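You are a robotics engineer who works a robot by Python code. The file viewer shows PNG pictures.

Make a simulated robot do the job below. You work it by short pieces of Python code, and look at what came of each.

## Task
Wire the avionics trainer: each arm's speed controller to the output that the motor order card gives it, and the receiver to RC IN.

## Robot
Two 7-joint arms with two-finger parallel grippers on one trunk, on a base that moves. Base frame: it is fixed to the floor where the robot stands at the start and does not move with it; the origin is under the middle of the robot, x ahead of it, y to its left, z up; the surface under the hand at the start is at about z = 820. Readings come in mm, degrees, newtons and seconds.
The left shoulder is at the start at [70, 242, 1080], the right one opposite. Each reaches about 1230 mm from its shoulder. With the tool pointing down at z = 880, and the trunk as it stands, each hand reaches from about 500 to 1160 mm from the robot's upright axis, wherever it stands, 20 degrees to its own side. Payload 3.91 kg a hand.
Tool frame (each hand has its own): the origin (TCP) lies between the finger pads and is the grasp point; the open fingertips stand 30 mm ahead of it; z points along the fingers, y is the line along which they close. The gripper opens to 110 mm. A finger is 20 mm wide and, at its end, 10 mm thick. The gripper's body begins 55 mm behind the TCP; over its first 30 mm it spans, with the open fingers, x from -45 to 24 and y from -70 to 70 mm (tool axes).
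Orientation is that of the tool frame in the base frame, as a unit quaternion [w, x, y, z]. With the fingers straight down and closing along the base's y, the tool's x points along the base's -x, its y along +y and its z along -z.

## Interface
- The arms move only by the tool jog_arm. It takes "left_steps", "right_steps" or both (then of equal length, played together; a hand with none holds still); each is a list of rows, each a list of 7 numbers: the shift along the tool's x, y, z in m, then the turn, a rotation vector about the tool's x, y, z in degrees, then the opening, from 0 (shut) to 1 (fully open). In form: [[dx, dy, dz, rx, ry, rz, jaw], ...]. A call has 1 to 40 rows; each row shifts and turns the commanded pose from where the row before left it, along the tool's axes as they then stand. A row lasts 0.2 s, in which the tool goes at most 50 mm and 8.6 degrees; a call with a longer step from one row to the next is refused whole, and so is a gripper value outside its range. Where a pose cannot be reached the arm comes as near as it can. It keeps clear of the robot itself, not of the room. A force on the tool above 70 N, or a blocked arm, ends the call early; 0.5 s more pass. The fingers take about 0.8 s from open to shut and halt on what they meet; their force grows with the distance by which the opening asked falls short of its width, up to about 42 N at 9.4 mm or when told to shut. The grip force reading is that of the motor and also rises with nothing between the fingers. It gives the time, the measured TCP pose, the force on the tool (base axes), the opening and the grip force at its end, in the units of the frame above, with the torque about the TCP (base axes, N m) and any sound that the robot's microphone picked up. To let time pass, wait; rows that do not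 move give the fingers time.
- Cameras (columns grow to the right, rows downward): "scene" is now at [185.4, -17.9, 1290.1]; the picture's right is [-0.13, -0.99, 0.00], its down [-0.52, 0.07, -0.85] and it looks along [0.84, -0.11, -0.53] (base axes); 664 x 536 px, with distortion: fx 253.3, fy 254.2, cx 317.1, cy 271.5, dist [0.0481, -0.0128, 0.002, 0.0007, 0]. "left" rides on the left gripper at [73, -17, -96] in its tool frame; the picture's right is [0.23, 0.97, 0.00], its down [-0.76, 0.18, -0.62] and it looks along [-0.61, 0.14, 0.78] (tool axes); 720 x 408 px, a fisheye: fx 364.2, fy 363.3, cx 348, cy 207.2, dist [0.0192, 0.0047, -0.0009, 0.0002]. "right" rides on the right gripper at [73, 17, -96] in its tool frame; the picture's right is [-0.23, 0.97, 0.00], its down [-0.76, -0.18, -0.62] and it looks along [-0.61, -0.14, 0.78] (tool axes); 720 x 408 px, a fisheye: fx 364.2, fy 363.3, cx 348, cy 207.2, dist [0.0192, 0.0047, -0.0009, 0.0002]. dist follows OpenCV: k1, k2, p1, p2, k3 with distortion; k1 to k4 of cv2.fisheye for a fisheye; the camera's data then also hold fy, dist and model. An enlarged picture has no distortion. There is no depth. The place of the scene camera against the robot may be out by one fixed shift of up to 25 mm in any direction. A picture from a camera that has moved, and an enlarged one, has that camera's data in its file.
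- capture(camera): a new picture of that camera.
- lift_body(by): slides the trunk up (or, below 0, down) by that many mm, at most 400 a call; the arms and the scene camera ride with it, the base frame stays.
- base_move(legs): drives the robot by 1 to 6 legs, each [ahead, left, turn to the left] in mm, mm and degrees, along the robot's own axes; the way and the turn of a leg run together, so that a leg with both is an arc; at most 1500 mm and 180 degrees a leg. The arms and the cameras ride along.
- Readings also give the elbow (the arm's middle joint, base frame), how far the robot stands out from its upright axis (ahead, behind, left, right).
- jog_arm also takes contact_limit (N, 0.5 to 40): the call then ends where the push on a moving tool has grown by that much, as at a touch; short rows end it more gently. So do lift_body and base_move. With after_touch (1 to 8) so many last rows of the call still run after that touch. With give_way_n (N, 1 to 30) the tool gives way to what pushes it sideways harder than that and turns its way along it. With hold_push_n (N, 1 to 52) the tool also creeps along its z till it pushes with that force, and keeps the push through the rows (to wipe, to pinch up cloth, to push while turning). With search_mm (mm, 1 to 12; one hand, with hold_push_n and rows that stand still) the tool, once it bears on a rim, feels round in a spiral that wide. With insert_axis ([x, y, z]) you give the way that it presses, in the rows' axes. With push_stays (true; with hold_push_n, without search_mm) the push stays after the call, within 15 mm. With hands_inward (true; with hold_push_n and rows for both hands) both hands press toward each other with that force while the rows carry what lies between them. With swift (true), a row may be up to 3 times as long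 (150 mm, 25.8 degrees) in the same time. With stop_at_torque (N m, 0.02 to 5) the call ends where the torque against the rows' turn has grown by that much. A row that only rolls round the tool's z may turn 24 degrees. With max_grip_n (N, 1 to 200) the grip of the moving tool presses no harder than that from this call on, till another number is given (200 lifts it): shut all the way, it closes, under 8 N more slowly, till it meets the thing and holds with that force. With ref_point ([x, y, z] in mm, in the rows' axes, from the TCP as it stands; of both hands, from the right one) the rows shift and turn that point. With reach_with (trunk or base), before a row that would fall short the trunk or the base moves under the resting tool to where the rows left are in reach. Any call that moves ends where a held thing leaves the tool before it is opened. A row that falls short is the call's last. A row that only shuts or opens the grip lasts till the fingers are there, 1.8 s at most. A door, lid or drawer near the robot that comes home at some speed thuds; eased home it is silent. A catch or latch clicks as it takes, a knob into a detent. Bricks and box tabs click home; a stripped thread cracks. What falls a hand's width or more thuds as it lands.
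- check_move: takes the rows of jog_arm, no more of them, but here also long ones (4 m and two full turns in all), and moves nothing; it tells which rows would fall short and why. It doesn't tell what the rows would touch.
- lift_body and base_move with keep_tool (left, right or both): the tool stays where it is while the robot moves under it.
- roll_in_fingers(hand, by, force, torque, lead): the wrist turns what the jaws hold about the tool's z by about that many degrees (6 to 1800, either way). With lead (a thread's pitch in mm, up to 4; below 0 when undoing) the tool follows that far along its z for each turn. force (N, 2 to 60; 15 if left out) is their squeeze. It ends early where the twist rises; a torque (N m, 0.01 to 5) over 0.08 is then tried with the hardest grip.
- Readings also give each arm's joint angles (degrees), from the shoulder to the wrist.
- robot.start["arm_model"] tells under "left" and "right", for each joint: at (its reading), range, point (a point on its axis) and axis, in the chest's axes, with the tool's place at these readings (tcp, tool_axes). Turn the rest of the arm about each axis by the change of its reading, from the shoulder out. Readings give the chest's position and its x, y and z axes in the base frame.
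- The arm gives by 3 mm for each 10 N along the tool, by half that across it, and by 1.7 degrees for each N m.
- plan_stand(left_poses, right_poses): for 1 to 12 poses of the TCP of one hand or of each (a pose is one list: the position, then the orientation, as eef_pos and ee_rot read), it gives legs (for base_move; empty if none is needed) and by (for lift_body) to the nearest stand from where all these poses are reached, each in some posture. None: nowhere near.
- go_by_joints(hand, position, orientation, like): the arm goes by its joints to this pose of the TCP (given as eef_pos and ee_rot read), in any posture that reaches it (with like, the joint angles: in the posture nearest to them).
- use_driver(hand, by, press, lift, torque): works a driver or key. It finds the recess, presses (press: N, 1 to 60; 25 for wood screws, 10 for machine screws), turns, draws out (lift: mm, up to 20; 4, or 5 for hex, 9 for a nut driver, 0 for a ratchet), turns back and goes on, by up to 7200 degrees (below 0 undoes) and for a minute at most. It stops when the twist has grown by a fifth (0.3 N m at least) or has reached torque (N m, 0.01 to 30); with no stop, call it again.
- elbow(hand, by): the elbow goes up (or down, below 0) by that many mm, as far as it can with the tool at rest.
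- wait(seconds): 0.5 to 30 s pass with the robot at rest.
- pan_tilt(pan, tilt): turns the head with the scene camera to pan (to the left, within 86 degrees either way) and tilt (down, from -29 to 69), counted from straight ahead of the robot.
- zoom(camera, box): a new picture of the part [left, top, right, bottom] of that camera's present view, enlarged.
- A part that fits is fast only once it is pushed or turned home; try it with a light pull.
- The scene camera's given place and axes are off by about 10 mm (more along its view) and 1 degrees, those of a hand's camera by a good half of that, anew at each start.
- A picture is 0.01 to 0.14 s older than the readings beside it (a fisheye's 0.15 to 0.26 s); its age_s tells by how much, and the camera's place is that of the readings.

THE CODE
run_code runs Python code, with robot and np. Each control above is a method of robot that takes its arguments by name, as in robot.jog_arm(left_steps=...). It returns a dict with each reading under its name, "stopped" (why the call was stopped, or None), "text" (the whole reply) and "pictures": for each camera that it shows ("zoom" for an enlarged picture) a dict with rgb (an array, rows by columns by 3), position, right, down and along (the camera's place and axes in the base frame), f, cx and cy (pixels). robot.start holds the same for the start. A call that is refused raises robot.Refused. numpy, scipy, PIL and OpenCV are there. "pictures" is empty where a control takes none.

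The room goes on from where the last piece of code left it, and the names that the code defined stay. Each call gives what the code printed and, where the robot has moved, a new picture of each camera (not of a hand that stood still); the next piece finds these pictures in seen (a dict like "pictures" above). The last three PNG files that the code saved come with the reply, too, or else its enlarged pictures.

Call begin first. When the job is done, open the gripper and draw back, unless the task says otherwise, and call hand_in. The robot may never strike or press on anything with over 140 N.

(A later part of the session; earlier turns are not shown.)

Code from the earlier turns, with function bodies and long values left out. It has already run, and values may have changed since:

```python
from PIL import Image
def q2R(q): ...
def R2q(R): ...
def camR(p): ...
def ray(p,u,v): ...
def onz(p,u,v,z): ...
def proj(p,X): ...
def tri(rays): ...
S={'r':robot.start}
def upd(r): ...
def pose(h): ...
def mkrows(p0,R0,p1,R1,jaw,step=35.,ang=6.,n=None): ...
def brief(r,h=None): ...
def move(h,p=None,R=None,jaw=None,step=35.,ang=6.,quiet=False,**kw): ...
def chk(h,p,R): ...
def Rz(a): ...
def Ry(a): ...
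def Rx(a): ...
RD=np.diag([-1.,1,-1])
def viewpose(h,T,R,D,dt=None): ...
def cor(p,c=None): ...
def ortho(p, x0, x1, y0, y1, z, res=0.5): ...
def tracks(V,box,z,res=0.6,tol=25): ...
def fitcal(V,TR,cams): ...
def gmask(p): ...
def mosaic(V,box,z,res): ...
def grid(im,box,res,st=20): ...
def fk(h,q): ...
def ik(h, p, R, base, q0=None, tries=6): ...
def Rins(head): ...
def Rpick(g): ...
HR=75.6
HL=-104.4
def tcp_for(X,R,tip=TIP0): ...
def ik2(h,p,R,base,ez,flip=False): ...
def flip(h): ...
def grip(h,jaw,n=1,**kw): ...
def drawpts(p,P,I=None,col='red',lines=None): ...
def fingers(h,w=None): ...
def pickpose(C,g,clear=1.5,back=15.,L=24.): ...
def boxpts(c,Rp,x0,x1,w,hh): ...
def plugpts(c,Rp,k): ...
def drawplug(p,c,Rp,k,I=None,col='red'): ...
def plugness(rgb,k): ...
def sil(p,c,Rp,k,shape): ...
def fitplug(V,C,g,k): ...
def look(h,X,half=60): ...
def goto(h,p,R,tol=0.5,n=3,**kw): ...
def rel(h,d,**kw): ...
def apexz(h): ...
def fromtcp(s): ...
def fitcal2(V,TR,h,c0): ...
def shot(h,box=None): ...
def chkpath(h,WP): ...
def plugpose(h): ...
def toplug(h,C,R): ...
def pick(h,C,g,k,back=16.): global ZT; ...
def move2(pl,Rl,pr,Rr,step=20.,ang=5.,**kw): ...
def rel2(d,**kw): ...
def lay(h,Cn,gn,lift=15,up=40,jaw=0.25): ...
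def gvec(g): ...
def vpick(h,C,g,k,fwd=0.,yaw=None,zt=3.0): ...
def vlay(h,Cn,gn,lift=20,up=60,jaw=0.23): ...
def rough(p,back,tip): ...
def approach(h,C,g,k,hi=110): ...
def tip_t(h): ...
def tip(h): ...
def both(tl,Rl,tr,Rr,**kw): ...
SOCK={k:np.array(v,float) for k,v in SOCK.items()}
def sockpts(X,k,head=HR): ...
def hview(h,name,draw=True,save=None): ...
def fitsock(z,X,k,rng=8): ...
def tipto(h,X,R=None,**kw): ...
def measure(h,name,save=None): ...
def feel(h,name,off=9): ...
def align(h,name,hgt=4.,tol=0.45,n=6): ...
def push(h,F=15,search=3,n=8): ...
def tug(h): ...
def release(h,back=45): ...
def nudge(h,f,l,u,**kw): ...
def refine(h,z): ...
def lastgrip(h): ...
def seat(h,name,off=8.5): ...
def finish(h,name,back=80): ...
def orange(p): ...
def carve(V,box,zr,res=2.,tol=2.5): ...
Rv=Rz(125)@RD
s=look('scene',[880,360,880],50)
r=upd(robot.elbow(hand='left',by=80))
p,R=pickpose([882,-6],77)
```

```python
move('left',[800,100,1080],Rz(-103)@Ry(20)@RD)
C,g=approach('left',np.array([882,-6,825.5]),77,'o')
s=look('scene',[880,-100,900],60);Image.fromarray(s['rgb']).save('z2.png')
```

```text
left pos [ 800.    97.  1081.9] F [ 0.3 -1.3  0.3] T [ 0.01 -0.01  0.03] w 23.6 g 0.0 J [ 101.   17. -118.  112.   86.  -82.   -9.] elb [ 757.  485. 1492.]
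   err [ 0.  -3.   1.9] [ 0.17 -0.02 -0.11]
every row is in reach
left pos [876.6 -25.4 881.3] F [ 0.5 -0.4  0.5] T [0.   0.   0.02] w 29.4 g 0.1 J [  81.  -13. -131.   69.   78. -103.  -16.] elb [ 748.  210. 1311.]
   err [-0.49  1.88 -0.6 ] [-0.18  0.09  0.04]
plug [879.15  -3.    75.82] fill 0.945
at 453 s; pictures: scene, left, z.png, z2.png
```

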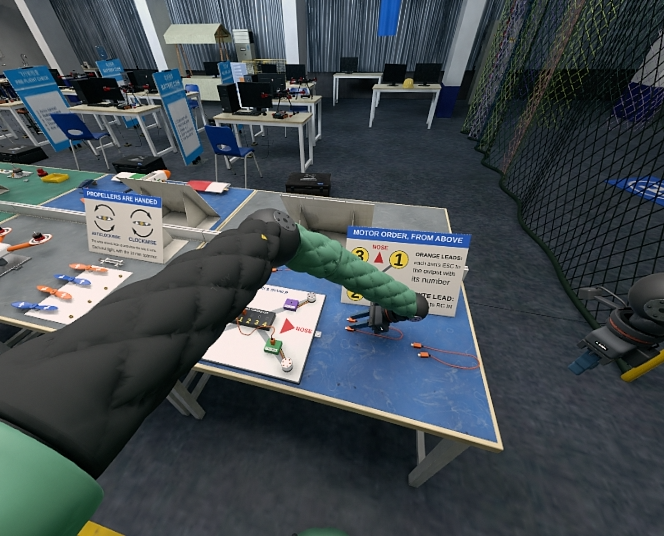

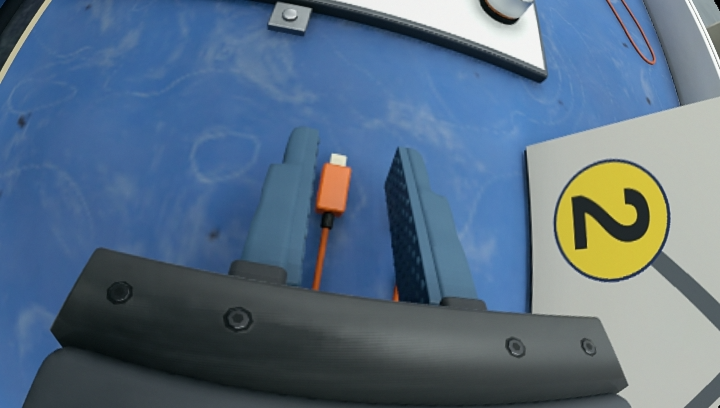

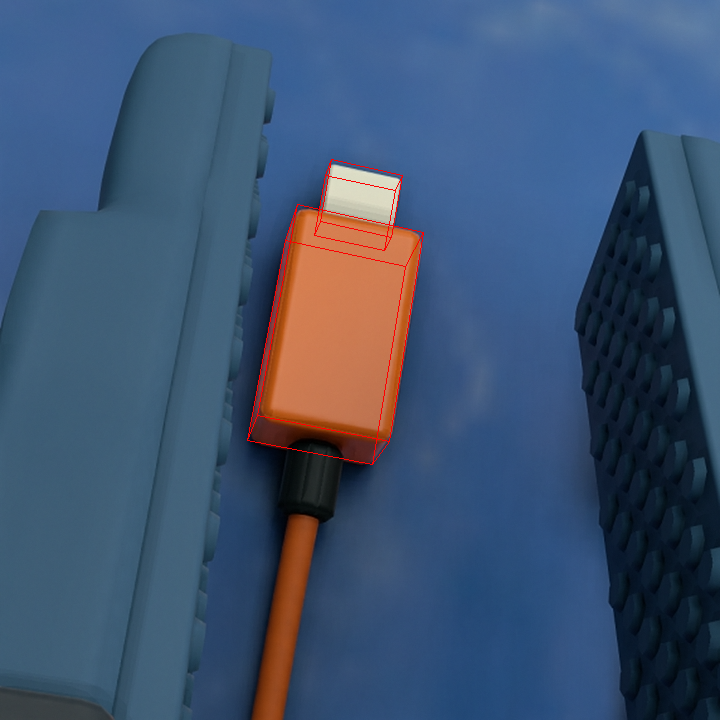

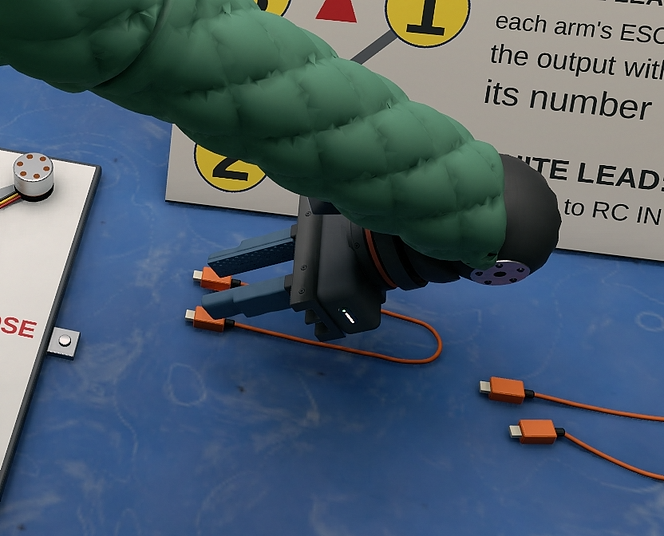

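```python
if pick('left',C,g,'o'):
    refine('left',lastgrip('left'))
    rel('left',[0,0,20],step=10)
    tipto('left',[760,45,855],Rz(-105)@Ry(35)@RD,step=12,ang=4);brief(S['r'],'left')
    tipto('left',[715,50,860],Rz(-108)@Ry(-20)@RD,step=12,ang=4);brief(S['r'],'left')
    z=look('scene',[820,-60,830],60);Image.fromarray(z['rgb']).save('z.png')
```

```text
left pos [873.3 -23.6 852.7] F [0.6 0.7 0. ] T [-0.02 -0.01 -0.01] w 29.4 g 0.0 J [  77.  -12. -129.   67.   74. -104.  -17.] elb [ 741.  218. 1281.]
   err [-0.25  1.54  0.8 ] [-0.14 -0.19 -0.03]
plug [878.02  -2.16  75.32] fill 0.907
left pos [872.8 -26.1 845.7] F [0.5 0.2 0. ] T [ 0.02  0.03 -0.02] w 29.4 g 0.1 J [  76.  -13. -130.   66.   73. -104.  -17.] elb [ 741.  210. 1273.]
STOPPED stopped in row 10 (left hand): the force on the tool changed by as much as was asked; the commanded pose now lies on the row's line, as far along as the tool got
   err [ 0.  -0.2  3.4] [0. 0. 0.]
touch apex z 820.4317934494612
plug [880.44  -1.62  75.56] fill 0.913
  trim [1.54 1.56 1.61] 0.46
plug [880.08  -1.47  75.85] fill 0.937
  trim [ 2.    1.28 -1.19] 0.62
plug [878.93  -2.1   75.61] fill 0.913
  trim [-1.35 -0.42  1.21] 0.71
plug [880.57  -2.41  75.46] fill 0.917
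  trim [ 0.34  0.28 -1.09] 0.31
left pos [874.8 -24.9 848.2] F [-0.3  0.4  2.6] T [0.07 0.01 0.04] w 12.8 g 41.9 J [  76.  -12. -129.   66.   73. -104.  -17.] elb [ 739.  211. 1272.]
in hand [-5.01  0.34 31.7 ] front gap 4.592901246258219 apex clear 2.640631770242294
left refine [-0.7   0.04]
left pos [873.8 -24.3 868.5] F [ 0.9  0.  -0.8] T [0.   0.01 0.03] w 12.8 g 41.8 J [  78.  -12. -128.   69.   74. -105.  -17.] elb [ 745.  222. 1289.]
   err [-1.   0.6  0.3] [-0.19 -0.08 -0.15]
left pos [752.7  14.1 889.7] F [ 0.3  0.  -0.2] T [-0.02 -0.02  0.  ] w 12.8 g 42.5 J [  80.    2. -122.   97.   72.  -95.   -2.] elb [ 767.  342. 1305.]
left pos [715.9  61.2 905.3] F [-0.4 -0.5  0. ] T [ 0.01 -0.01  0.02] w 12.8 g 42.1 J [  73.   30. -110.  113.   71.  -52.  -21.] elb [ 695.  594. 1265.]
at 467 s; pictures: scene, left, left_grip.png, z.png
```

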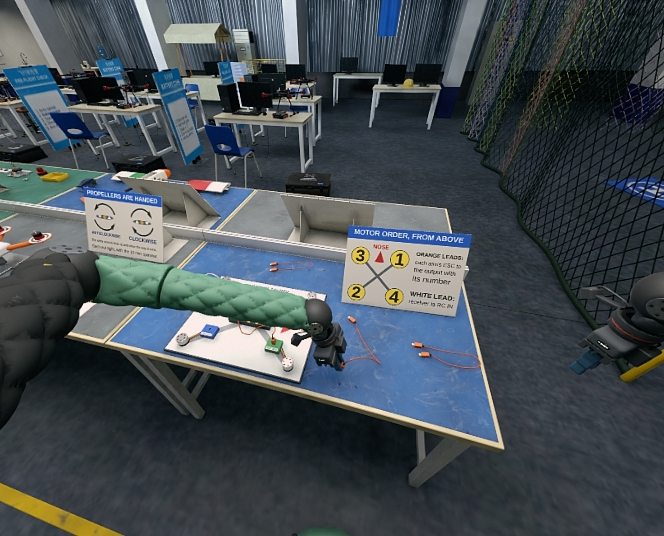

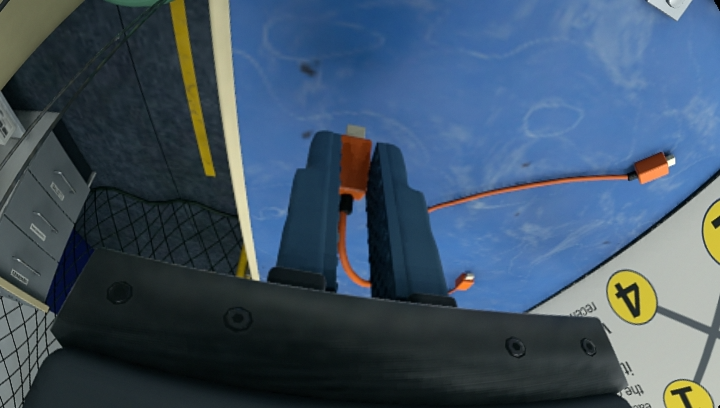

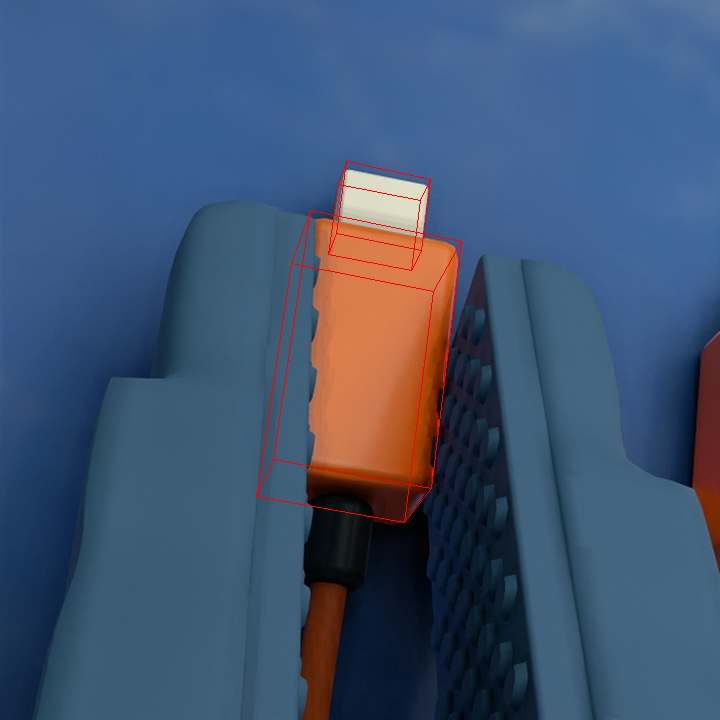

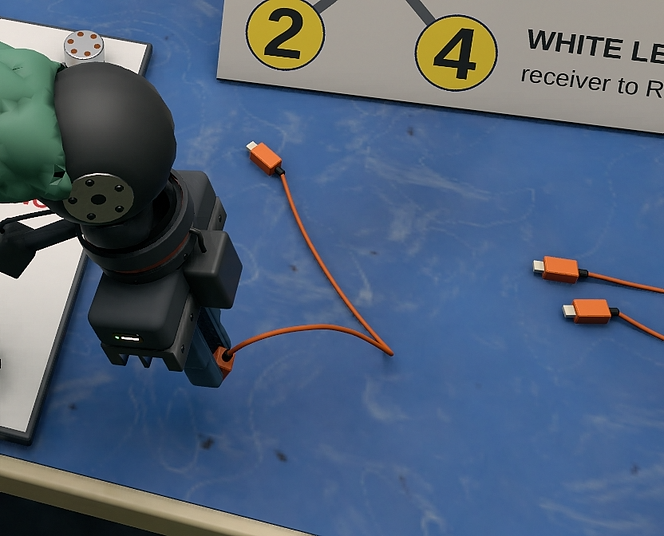

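```python
C,g=rough(shot('left'),(633,175),(675,160))
p,R=pickpose(C,g)
print(chkpath('right',[([720,-300,1060],Rz(205)@Ry(25)@RD),(p+[-20,-100,130],R),(p+[0,0,60],R),(p,R)]))
move('right',[720,-300,1060],Rz(205)@Ry(25)@RD)
move('right',p+[-20,-100,130],R,jaw=0.27)
C,g=approach('right',C,g,'o',hi=70)
z=look('scene',[820,-20,880],60);Image.fromarray(z['rgb']).save('z2.png')
```

```text
rough [920.24  -9.67 826.  ] 35.93005737740894
(9, 'every row is in reach')
right pos [ 721.6 -299.  1060.2] F [-0.5 -0.1  0.2] T [ 0.01 -0.04  0.04] w 27.4 g 0.0 J [  85.   87. -109.  134.   59.  -50. -149.] elb [ 303. -670. 1400.]
   err [1.6 1.  0.2] [0.05 0.27 0.12]
right pos [ 882.6 -123.9  977.1] F [ 0.  -0.2  0.1] T [ 0.02 -0.02  0.01] w 29.4 g 0.1 J [  63.   63.  -98.  117.    9.  -25. -114.] elb [ 492. -594. 1291.]
   err [ 0.04 -1.42  0.2 ] [ 0.11 -0.2  -0.18]
every row is in reach
right pos [904.1 -22.5 883.2] F [ 0.8 -0.4  0. ] T [-0.02 -0.01 -0.04] w 29.4 g 0.1 J [  56.   49.  -96.  108.   -0.  -29. -108.] elb [ 553. -513. 1203.]
   err [ 1.54 -0.02  1.3 ] [0.04 0.16 0.23]
plug [916.61 -10.75  38.95] fill 0.96
at 473 s; pictures: scene, right, z.png, z2.png
```

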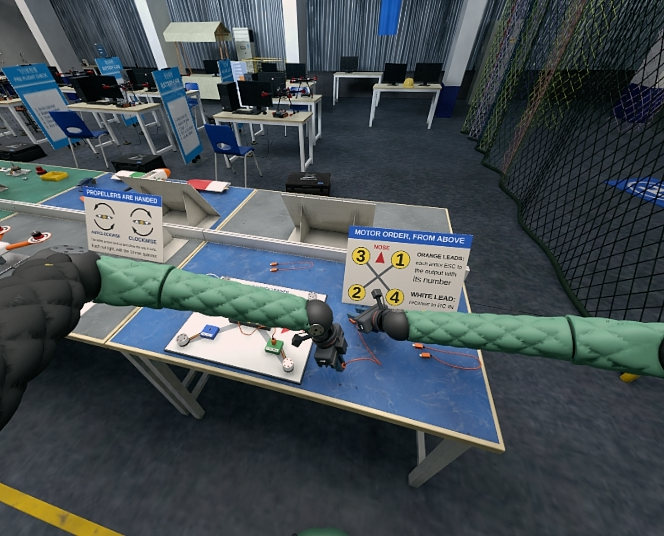

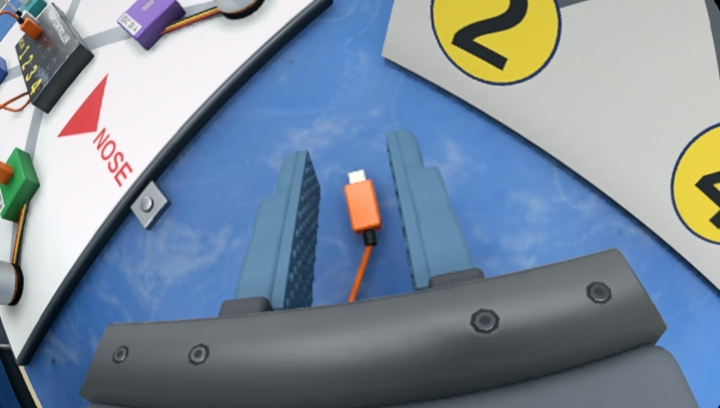

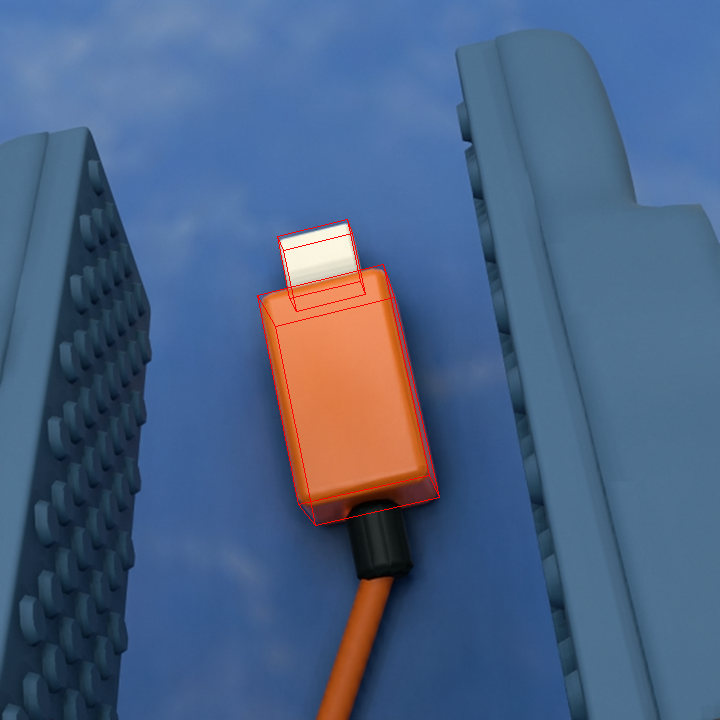

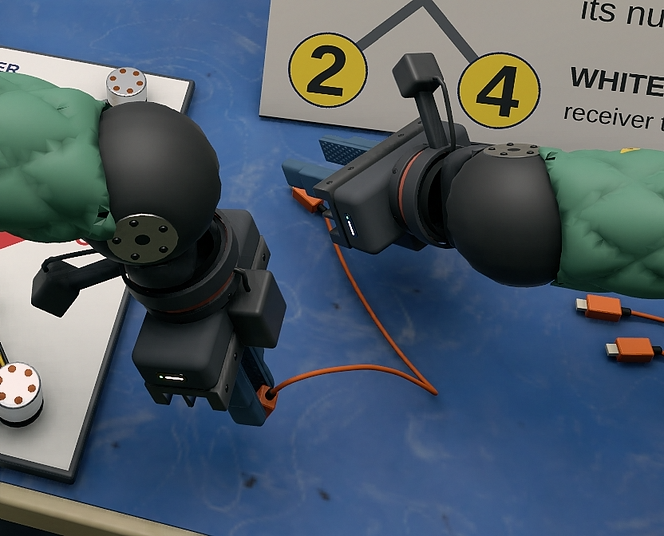

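```python
if pick('right',C,g,'o'):
    refine('right',lastgrip('right'))
    rel('right',[-20,0,30],step=10)
    ok=both([730,130,950],Rins(HL),[830,-40,950],Rz(205)@Ry(30)@RD,step=15)
    if ok: ok=both([760,180,960],Rins(HL),[790,-10,960],Rz(140)@Ry(-5)@RD)
    if ok: ok=both([830,240,970],Rins(HL),[800,45,970],Rins(HR))
    z=look('scene',tip('right')/2+tip('left')/2,70);Image.fromarray(z['rgb']).save('z.png')
```

```text
right pos [898.7 -26.2 849.3] F [-0.3 -0.7  0.3] T [ 0.    0.02 -0.01] w 29.4 g 0.0 J [  54.   49.  -96.  105.   -3.  -25. -108.] elb [ 550. -514. 1189.]
   err [-0.15 -1.09 -2.6 ] [ 0.16  0.3  -0.25]
plug [916.64  -9.47  39.27] fill 0.934
right pos [897.7 -25.1 844.6] F [ 0.8 -0.3 -0.2] T [ 0.02 -0.03  0.01] w 29.4 g 0.1 J [  54.   49.  -96.  104.   -4.  -25. -108.] elb [ 550. -509. 1184.]
STOPPED stopped in row 13 (right hand): the force on the tool changed by as much as was asked; the commanded pose now lies on the row's line, as far along as the tool got
   err [-1.2 -0.9  0.1] [ 0.2  -0.09 -0.03]
touch apex z 819.2883643481289
plug [916.83  -8.74  38.98] fill 0.954
  trim [ 1.57  1.79 -1.16] 0.48
plug [916.11  -8.32  39.04] fill 0.94
  trim [-0.03  0.29  0.74] 0.44
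right pos [898.6 -22.9 845.2] F [0.4 0.6 0. ] T [-0.01 -0.01  0.01] w 12.6 g 41.9 J [  53.   49.  -95.  104.   -4.  -24. -108.] elb [ 547. -510. 1188.]
in hand [-3.72 -0.2  30.49] front gap 4.341609059190883 apex clear 0.28367068816328356
right refine [-0.54 -0.04]
right pos [879.2 -23.4 875.7] F [-0.5  0.  -0.2] T [ 0.04 -0.02 -0.02] w 12.6 g 42.0 J [  55.   51.  -96.  109.   -2.  -27. -108.] elb [ 542. -526. 1204.]
   err [ 0.6 -0.5  0.5] [0.03 0.06 0.2 ]
left pos [736.3 153.8 993.4] F [-0.2 -0.3 -0.7] T [0.02 0.   0.  ] w 12.8 g 41.5 J [  74.   46. -103.  120.   88.  -44.  -38.] elb [ 618.  715. 1300.]
right pos [804.2 -50.4 987.4] F [-0.8 -0.8 -0.3] T [-0.01 -0.01 -0.04] w 12.6 g 42.1 J [  75.   54. -107.  126.   36.  -57. -115.] elb [ 576. -547. 1320.]
left pos [ 765.6  201.1 1000.7] F [1.1 0.5 1.4] T [ 0.01 -0.03 -0.04] w 12.8 g 42.1 J [  75.   50. -102.  118.   95.  -46.  -46.] elb [ 597.  749. 1314.]
right pos [ 786.4   -9.9 1004.8] F [ 0.  -0.2 -0.2] T [0.   0.01 0.04] w 12.6 g 41.9 J [ 72.  45. -94. 118.  75. -79. -66.] elb [ 626. -485. 1289.]
left pos [ 834.5  258.5 1010.3] F [ 0.3 -0.2 -0.5] T [-0.01  0.01  0.04] w 12.8 g 41.9 J [ 75.  52. -99. 109. 105. -51. -59.] elb [ 583.  761. 1323.]
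right pos [ 796.2   24.8 1012.5] F [ 0.2 -0.6  0.4] T [-0.01 -0.05 -0.02] w 12.6 g 41.8 J [ 58.  52. -82. 121.  68. -50.  -9.] elb [ 552. -535. 1229.]
at 492 s; pictures: scene, right, left, right_grip.png, z.png
```

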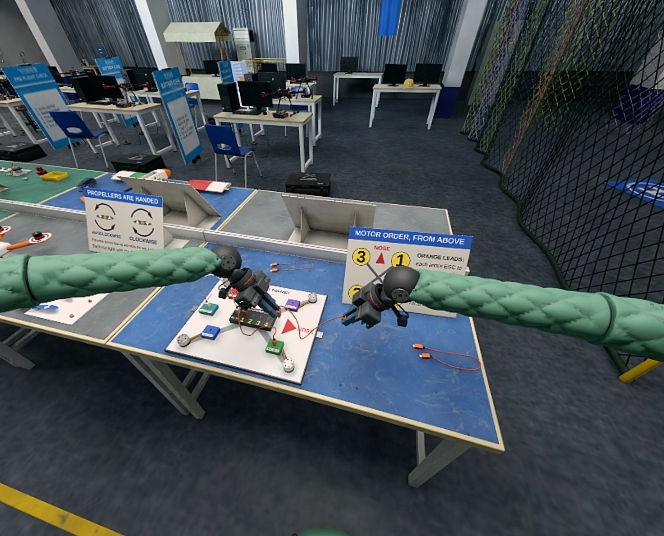

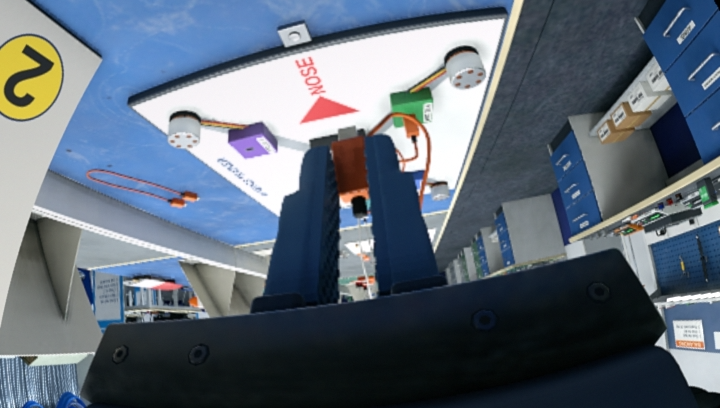

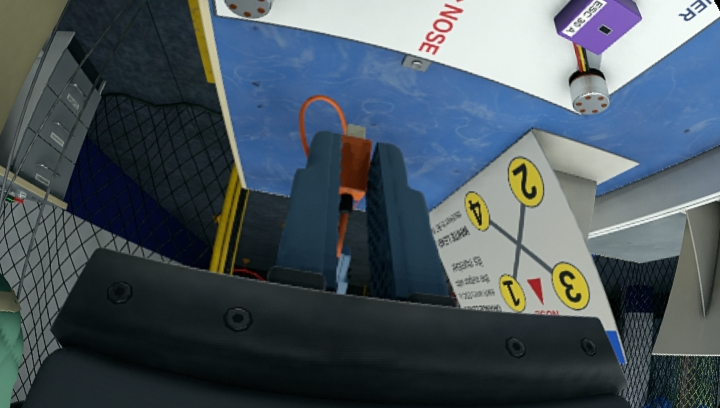

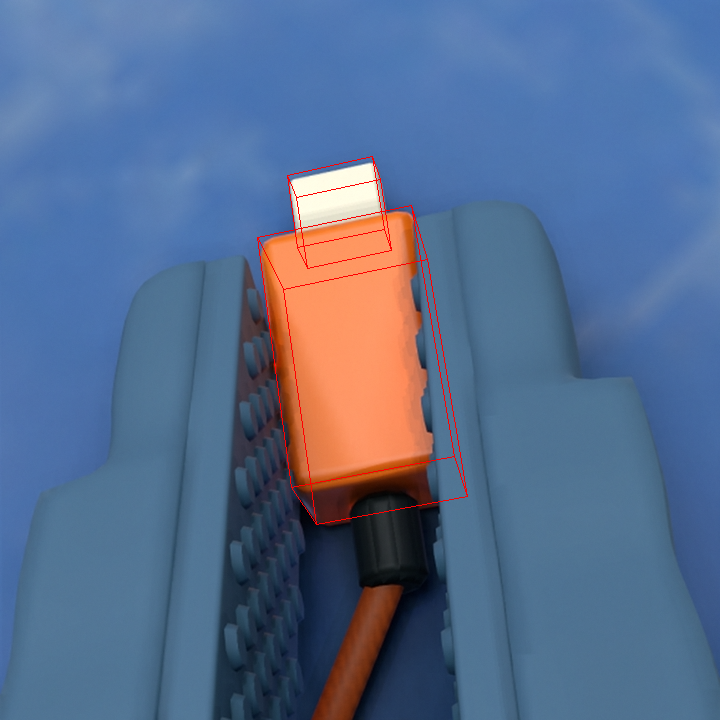

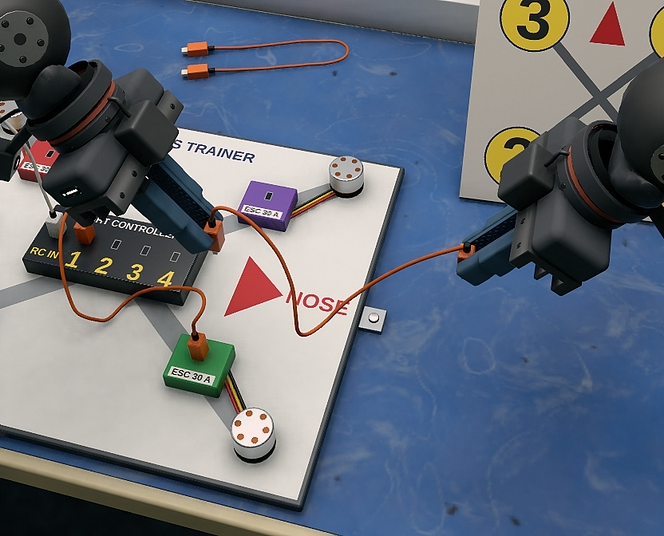

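```python
ok=both([930,250,990],Rins(HL),[840,80,990],Rins(HR))
if ok: ok=both([1020,300,990],Rins(HL),[900,150,990],Rins(HR))
if ok: ok=both([1055,420,960],Rins(HL),[955,255,960],Rins(HR))
z=look('scene',tip('right')/2+tip('left')/2-[0,0,50],55);Image.fromarray(z['rgb']).save('z.png')
```

```text
left pos [ 936.7  273.3 1031.3] F [-0.4  0.   0.8] T [ 0.02  0.01 -0.02] w 12.8 g 41.7 J [ 77.  47. -96.  96. 112. -58. -67.] elb [ 620.  728. 1326.]
right pos [ 834.5   60.1 1032.3] F [ 0.2  0.2 -0.3] T [ 0.    0.03 -0.01] w 12.6 g 41.8 J [ 60.  47. -81. 117.  70. -53.  -8.] elb [ 589. -499. 1230.]
left pos [1026.2  321.6 1032. ] F [ 0.3 -0.2  0.1] T [-0.03 -0.03  0.02] w 12.8 g 42.1 J [ 77.  44. -94.  82. 117. -64. -78.] elb [ 642.  703. 1321.]
right pos [ 895.9  132.3 1031.4] F [ 0.5 -0.5 -1.2] T [ 0.    0.02 -0.01] w 12.6 g 41.7 J [ 63.  37. -81. 108.  72. -54.  -8.] elb [ 643. -429. 1218.]
left pos [1061.   441.7 1002.3] F [ 0.8 -0.2  0.4] T [0.02 0.01 0.02] w 12.8 g 42.1 J [ 74.  45. -92.  70. 120. -71. -91.] elb [ 627.  713. 1311.]
right pos [ 950.6  235.3 1001.6] F [-0.1  0.   0.2] T [-0.04  0.01  0.01] w 12.6 g 41.4 J [ 63.  25. -81.  94.  70. -54. -10.] elb [ 693. -326. 1193.]
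at 499 s; pictures: scene, right, left, z.png
```

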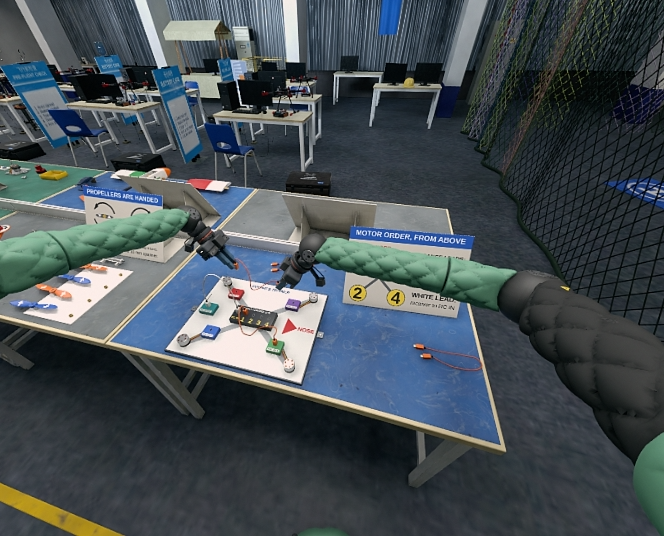

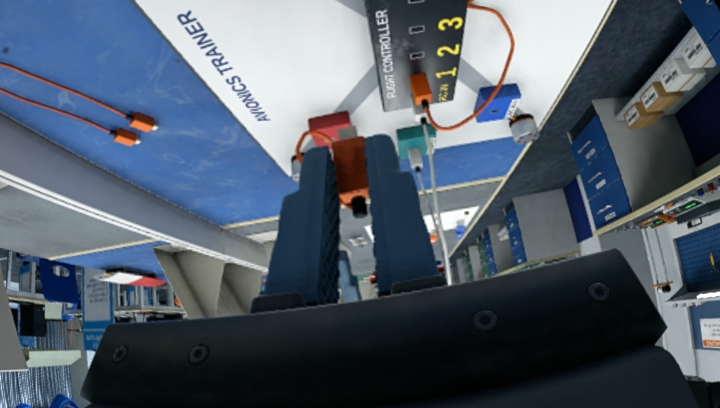

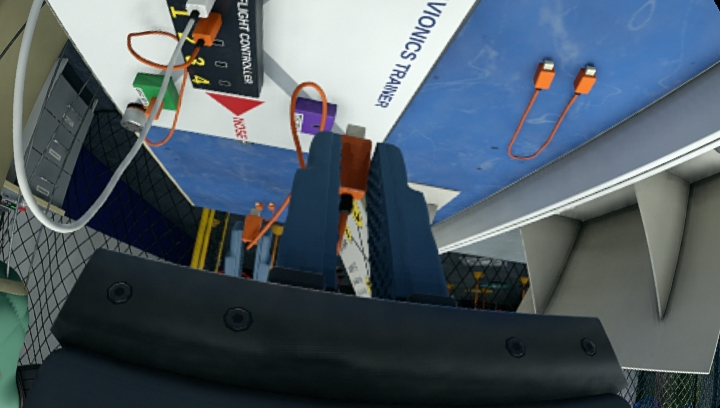

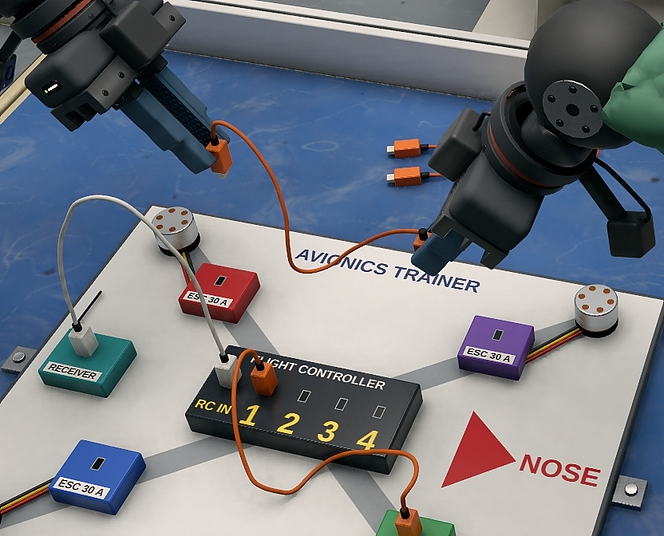

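```python
SOCK['red']=np.array([1047.5,448,850.5])
both(SOCK['red']+[0,0,50],Rins(HL),[955,275,925],Rins(HR),step=12)
tipto('left',SOCK['red']+[0,0,12],step=8)
X,yaw,sc=measure('left','red')
z=look('scene',tip('right')/2+tip('left')/2,50);Image.fromarray(z['rgb']).save('z.png')
```

```text
left pos [1051.8  469.8  941.9] F [ 0.9  0.3 -1. ] T [ 0.03 -0.02  0.02] w 12.8 g 42.1 J [ 71.  45. -92.  66. 121. -69. -96.] elb [ 619.  714. 1281.]
right pos [948.7 254.2 966.6] F [0.3 0.5 0.1] T [ 0.02  0.01 -0.01] w 12.6 g 42.0 J [ 62.  23. -83.  92.  69. -52. -10.] elb [ 691. -303. 1175.]
left red socket [1049.7   451.74  850.5 ] yaw 75.5 score 0.96 socket-tip (fwd,left,up) [ -3.99   0.13 -12.3 ]
at 502 s; pictures: scene, right, left, left.png, z.png
```

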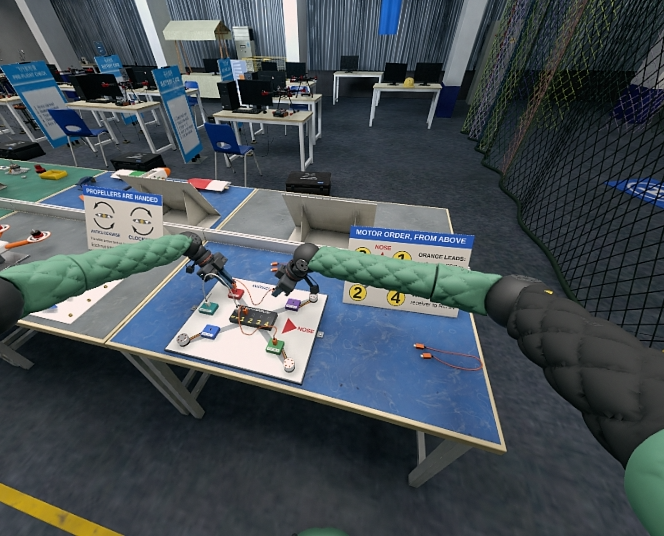

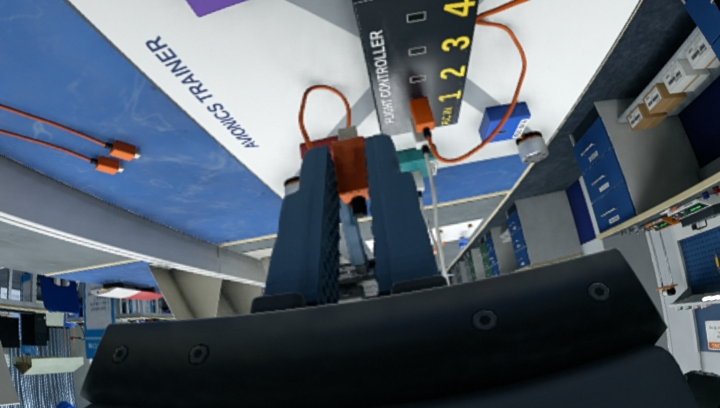

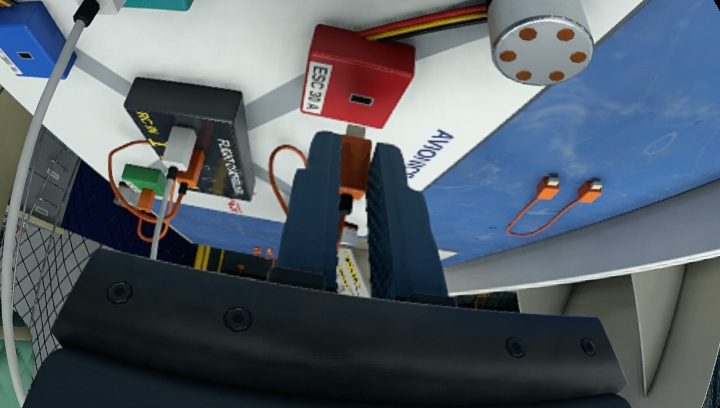

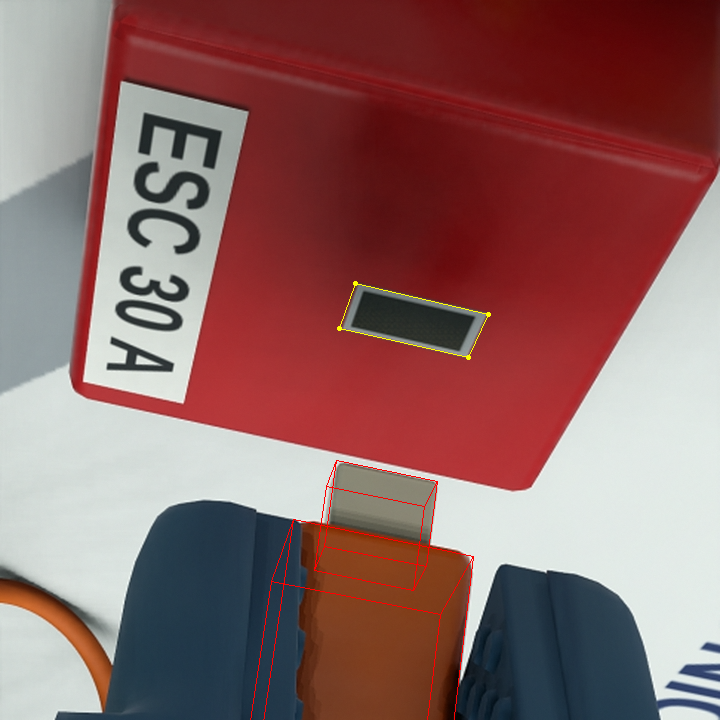

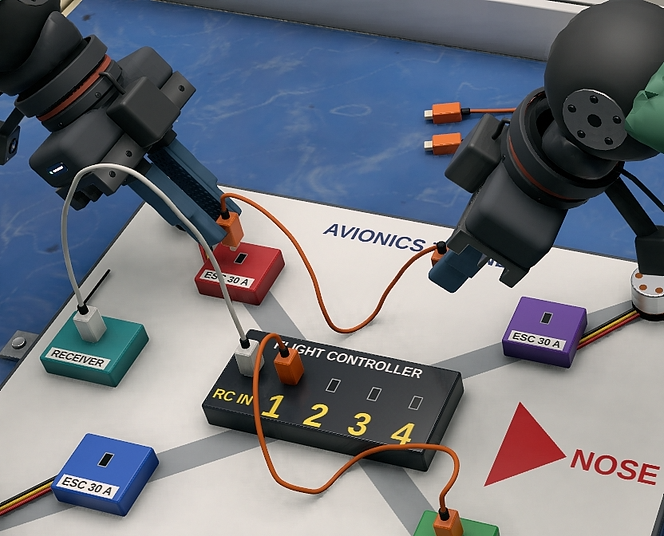

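```python
SOCK['red'][2]=849.5
seat('left','red')
```

```text
left red socket [1049.52  450.24  849.5 ] yaw 75.4 score 0.95 socket-tip (fwd,left,up) [ -2.49   0.33 -13.3 ]
left pos [1053.   463.4  891.2] F [0.2 0.3 2.2] T [ 0.   -0.02  0.03] w 12.8 g 41.6 J [ 68.  42. -92.  62. 120. -68. -99.] elb [ 629.  694. 1253.]
STOPPED stopped in row 11 (left hand): the force on the tool changed by as much as was asked; the commanded pose now lies on the row's line, as far along as the tool got
   err [ 0.1 -2.   5.2] [ 0.11  0.04 -0.09]
tip at touch [1047.21  441.99  849.36]
left red socket [1049.47  446.84  849.36] yaw 76.0 score 0.56 socket-tip (fwd,left,up) [-5.25  0.98  0.  ]
left pos [1054.7  468.8  890.5] F [1.2 1.3 0.9] T [ 0.02 -0.05  0.02] w 12.8 g 42.2 J [ 67.  42. -91.  61. 120. -68. -99.] elb [ 626.  691. 1254.]
STOPPED stopped in row 12 (left hand): the force on the tool changed by as much as was asked; the commanded pose now lies on the row's line, as far along as the tool got
   err [0.  1.1 3.5] [-0.02 -0.15  0.05]
tip-socket [-0.36  0.45 -0.67]
at 510 s; pictures: scene, left, left.png, in.png
```

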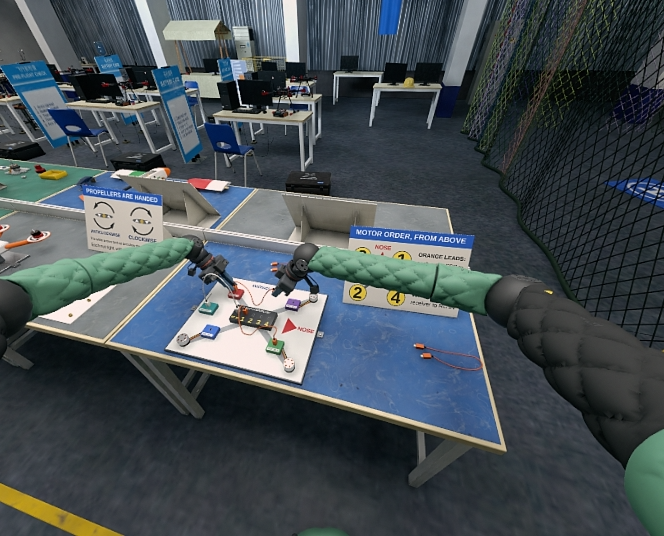

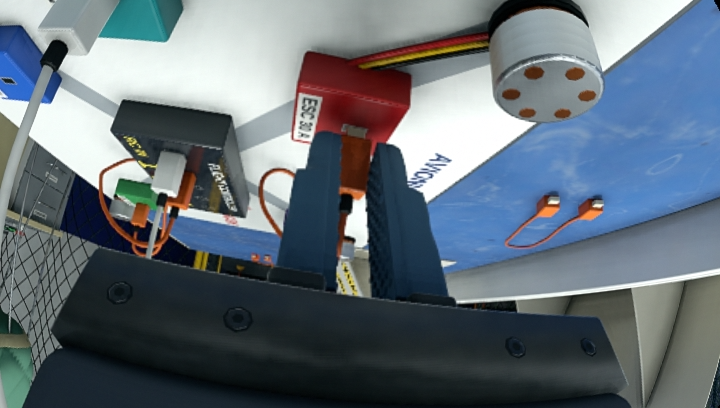

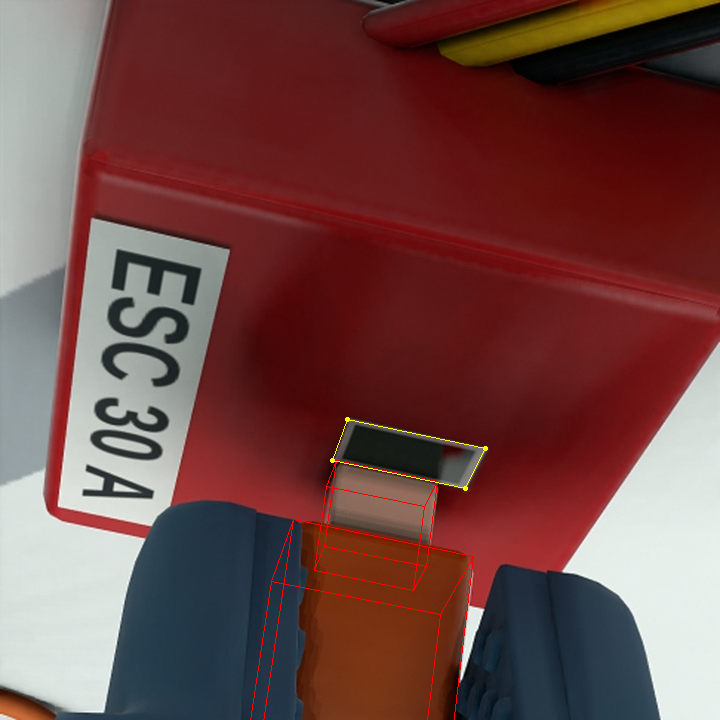

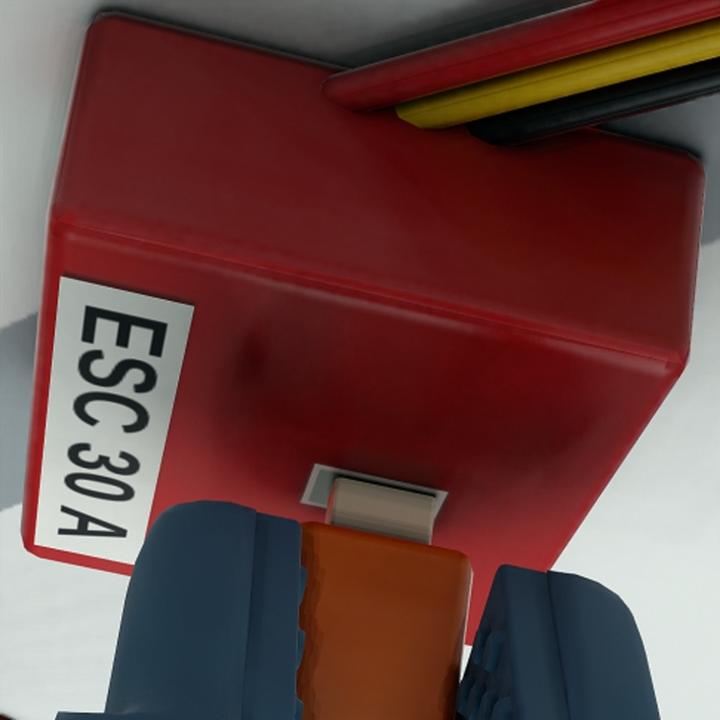

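```python
if finish('left','red',back=90):
    rel('left',[10,30,130])
    SOCK['2'][2]=853
    tipto('right',SOCK['2']+[0,-20,60],step=10)
    tipto('right',SOCK['2']+[0,0,40],step=8)
    tipto('right',SOCK['2']+[0,0,12],step=8)
    X,yaw,sc=measure('right','2')
z=look('scene',[970,380,880],50);Image.fromarray(z['rgb']).save('z.png')
```

```text
["left joints allow a turn about the tool's z of: [70.0, -290.0]", 'the left tool went since the first touch: [1.2, 1.3, -5.6]', 'heard: snap', 'stopped in row 8 (left hand): it sank and bears again, or is held from two sides; the commanded pose is now the measured one']
left pos [1055.6  470.4  883.4] F [-1.3 -0.6  1.9] T [-0.06  0.01 -0.02] w 12.8 g 42.0 J [  66.   41.  -89.   58.  122.  -71. -102.] elb [ 633.  684. 1244.]
STOPPED stopped in row 8 (left hand): it sank and bears again, or is held from two sides; the commanded pose is now the measured one
  >> heard: snap
depth [-0.92  0.6  -6.77]
left pos [1055.3  470.3  883.6] F [ 2.7  1.3 -3.2] T [ 0.09 -0.15  0.06] w 12.8 g 41.7 J [  66.   42.  -89.   59.  121.  -70. -102.] elb [ 629.  687. 1243.]
STOPPED stopped in row 4 (left hand): the force on the tool changed by as much as was asked; the commanded pose now lies on the row's line, as far along as the tool got
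   err [-0.3 -0.1 -2.8] [ 0.24 -0.37  0.29]
tug: held [0.08 0.03 0.06]
left pos [1070.8  521.2  955.1] F [ 0.3  0.1 -0.4] T [ 0.02 -0.02  0.02] w 23.6 g 0.1 J [  70.   44.  -88.   58.  122.  -77. -102.] elb [ 621.  709. 1277.]
   err [ 2.43 -0.81 -0.71] [-0.21  0.57 -0.19]
left pos [1081.1  550.7 1086. ] F [ 0.1 -0.5 -0.1] T [ 0.01  0.03 -0.01] w 23.6 g 0.0 J [ 78.  48. -87.  62. 123. -84. -98.] elb [ 616.  737. 1337.]
   err [ 0.3 -0.5  0.9] [ 0.07 -0.09  0.02]
right 2 socket [925.66 351.45 853.  ] yaw 76.1 score 0.8 socket-tip (fwd,left,up) [ -4.22   0.23 -11.69]
at 524 s; pictures: scene, right, left, home.png, right.png, z.png
```

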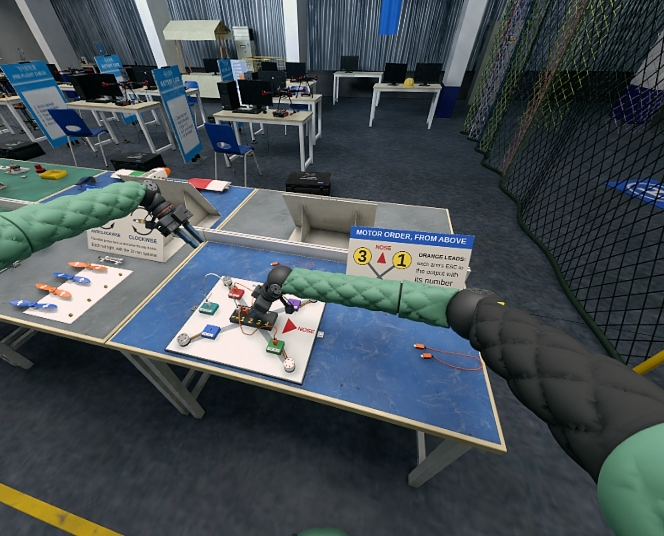

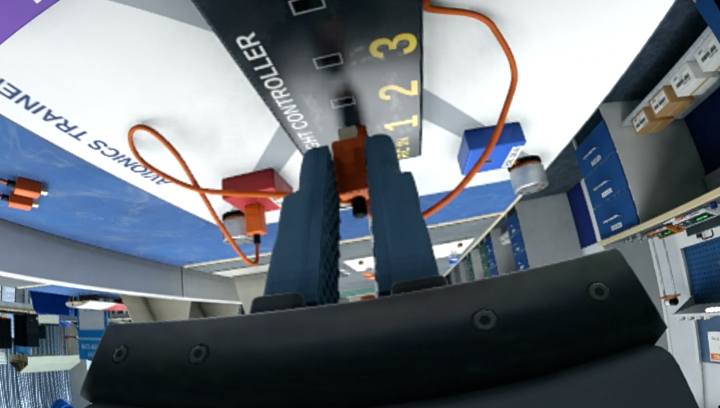

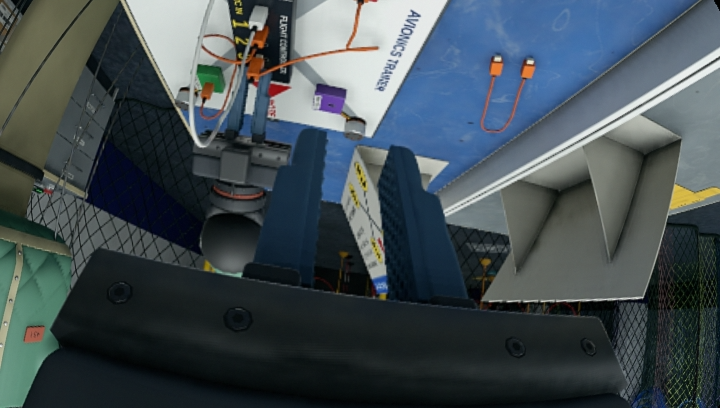

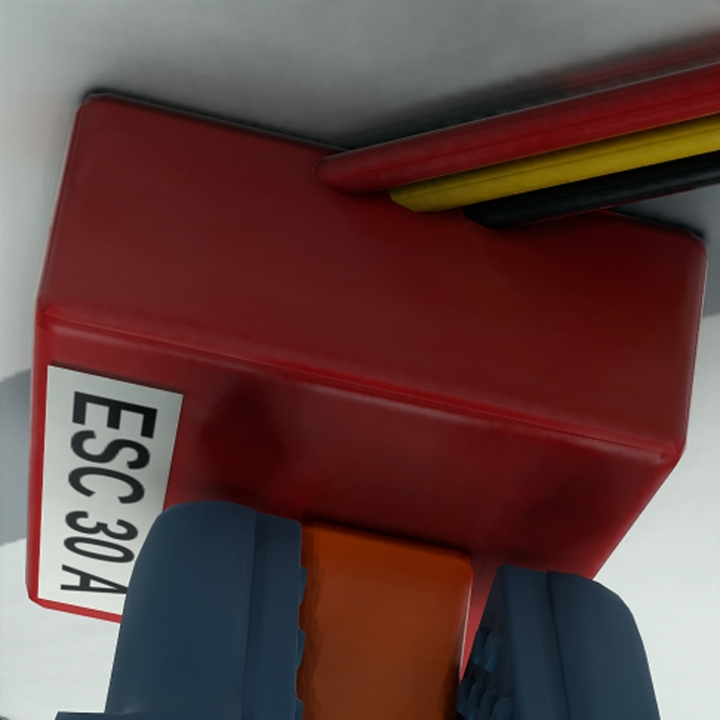

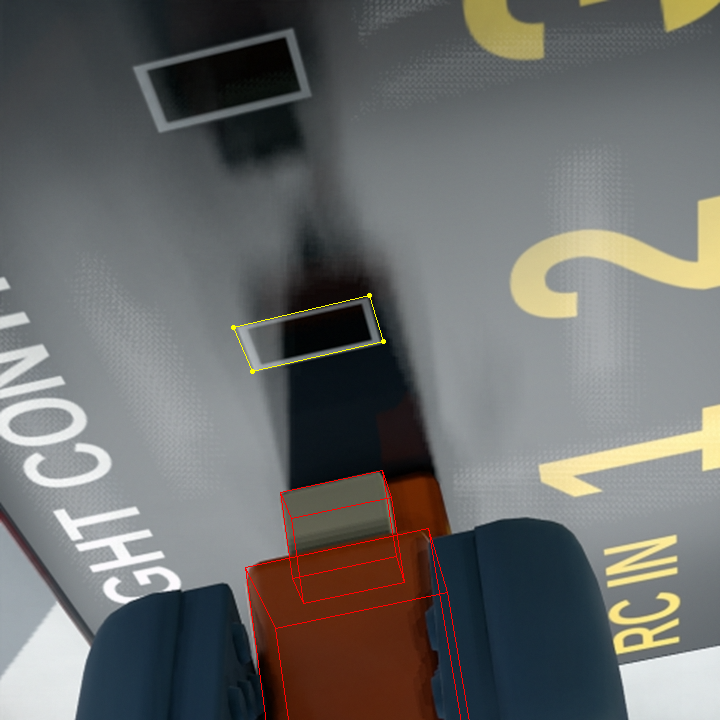

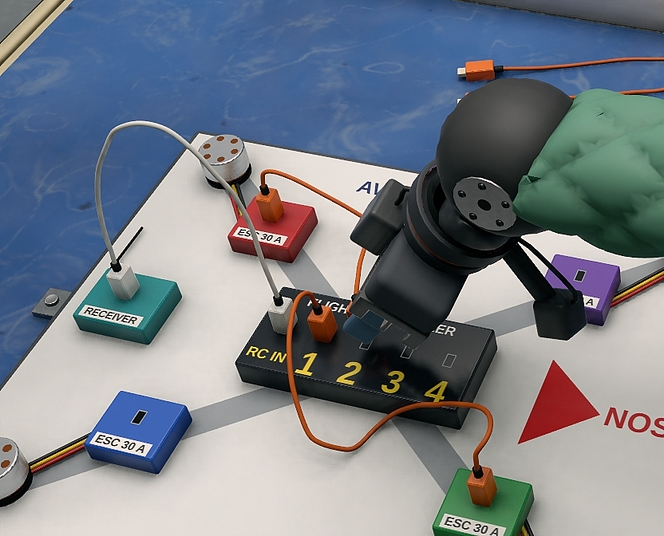

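```python
SOCK['2'][2]=851.5
seat('right','2')
```

```text
right 2 socket [926.5  353.56 851.5 ] yaw 76.1 score 0.81 socket-tip (fwd,left,up) [ -1.96  -0.05 -13.19]
right pos [923.8 340.4 895.2] F [-0.2 -0.1 -0.5] T [ 0.   -0.02  0.  ] w 12.6 g 42.0 J [ 58.  14. -85.  84.  63. -48.  -6.] elb [ 691. -222. 1136.]
STOPPED stopped in row 8 (right hand): the force on the tool changed by as much as was asked; the commanded pose now lies on the row's line, as far along as the tool got
   err [0.4 0.2 9.3] [0. 0. 0.]
tip at touch [928.58 360.46 853.53]
right 2 socket [927.46 356.41 853.53] yaw 74.7 score 0.37 socket-tip (fwd,left,up) [-4.21  0.08  0.  ]
socket not seen
at 527 s; pictures: scene, right, right.png
```

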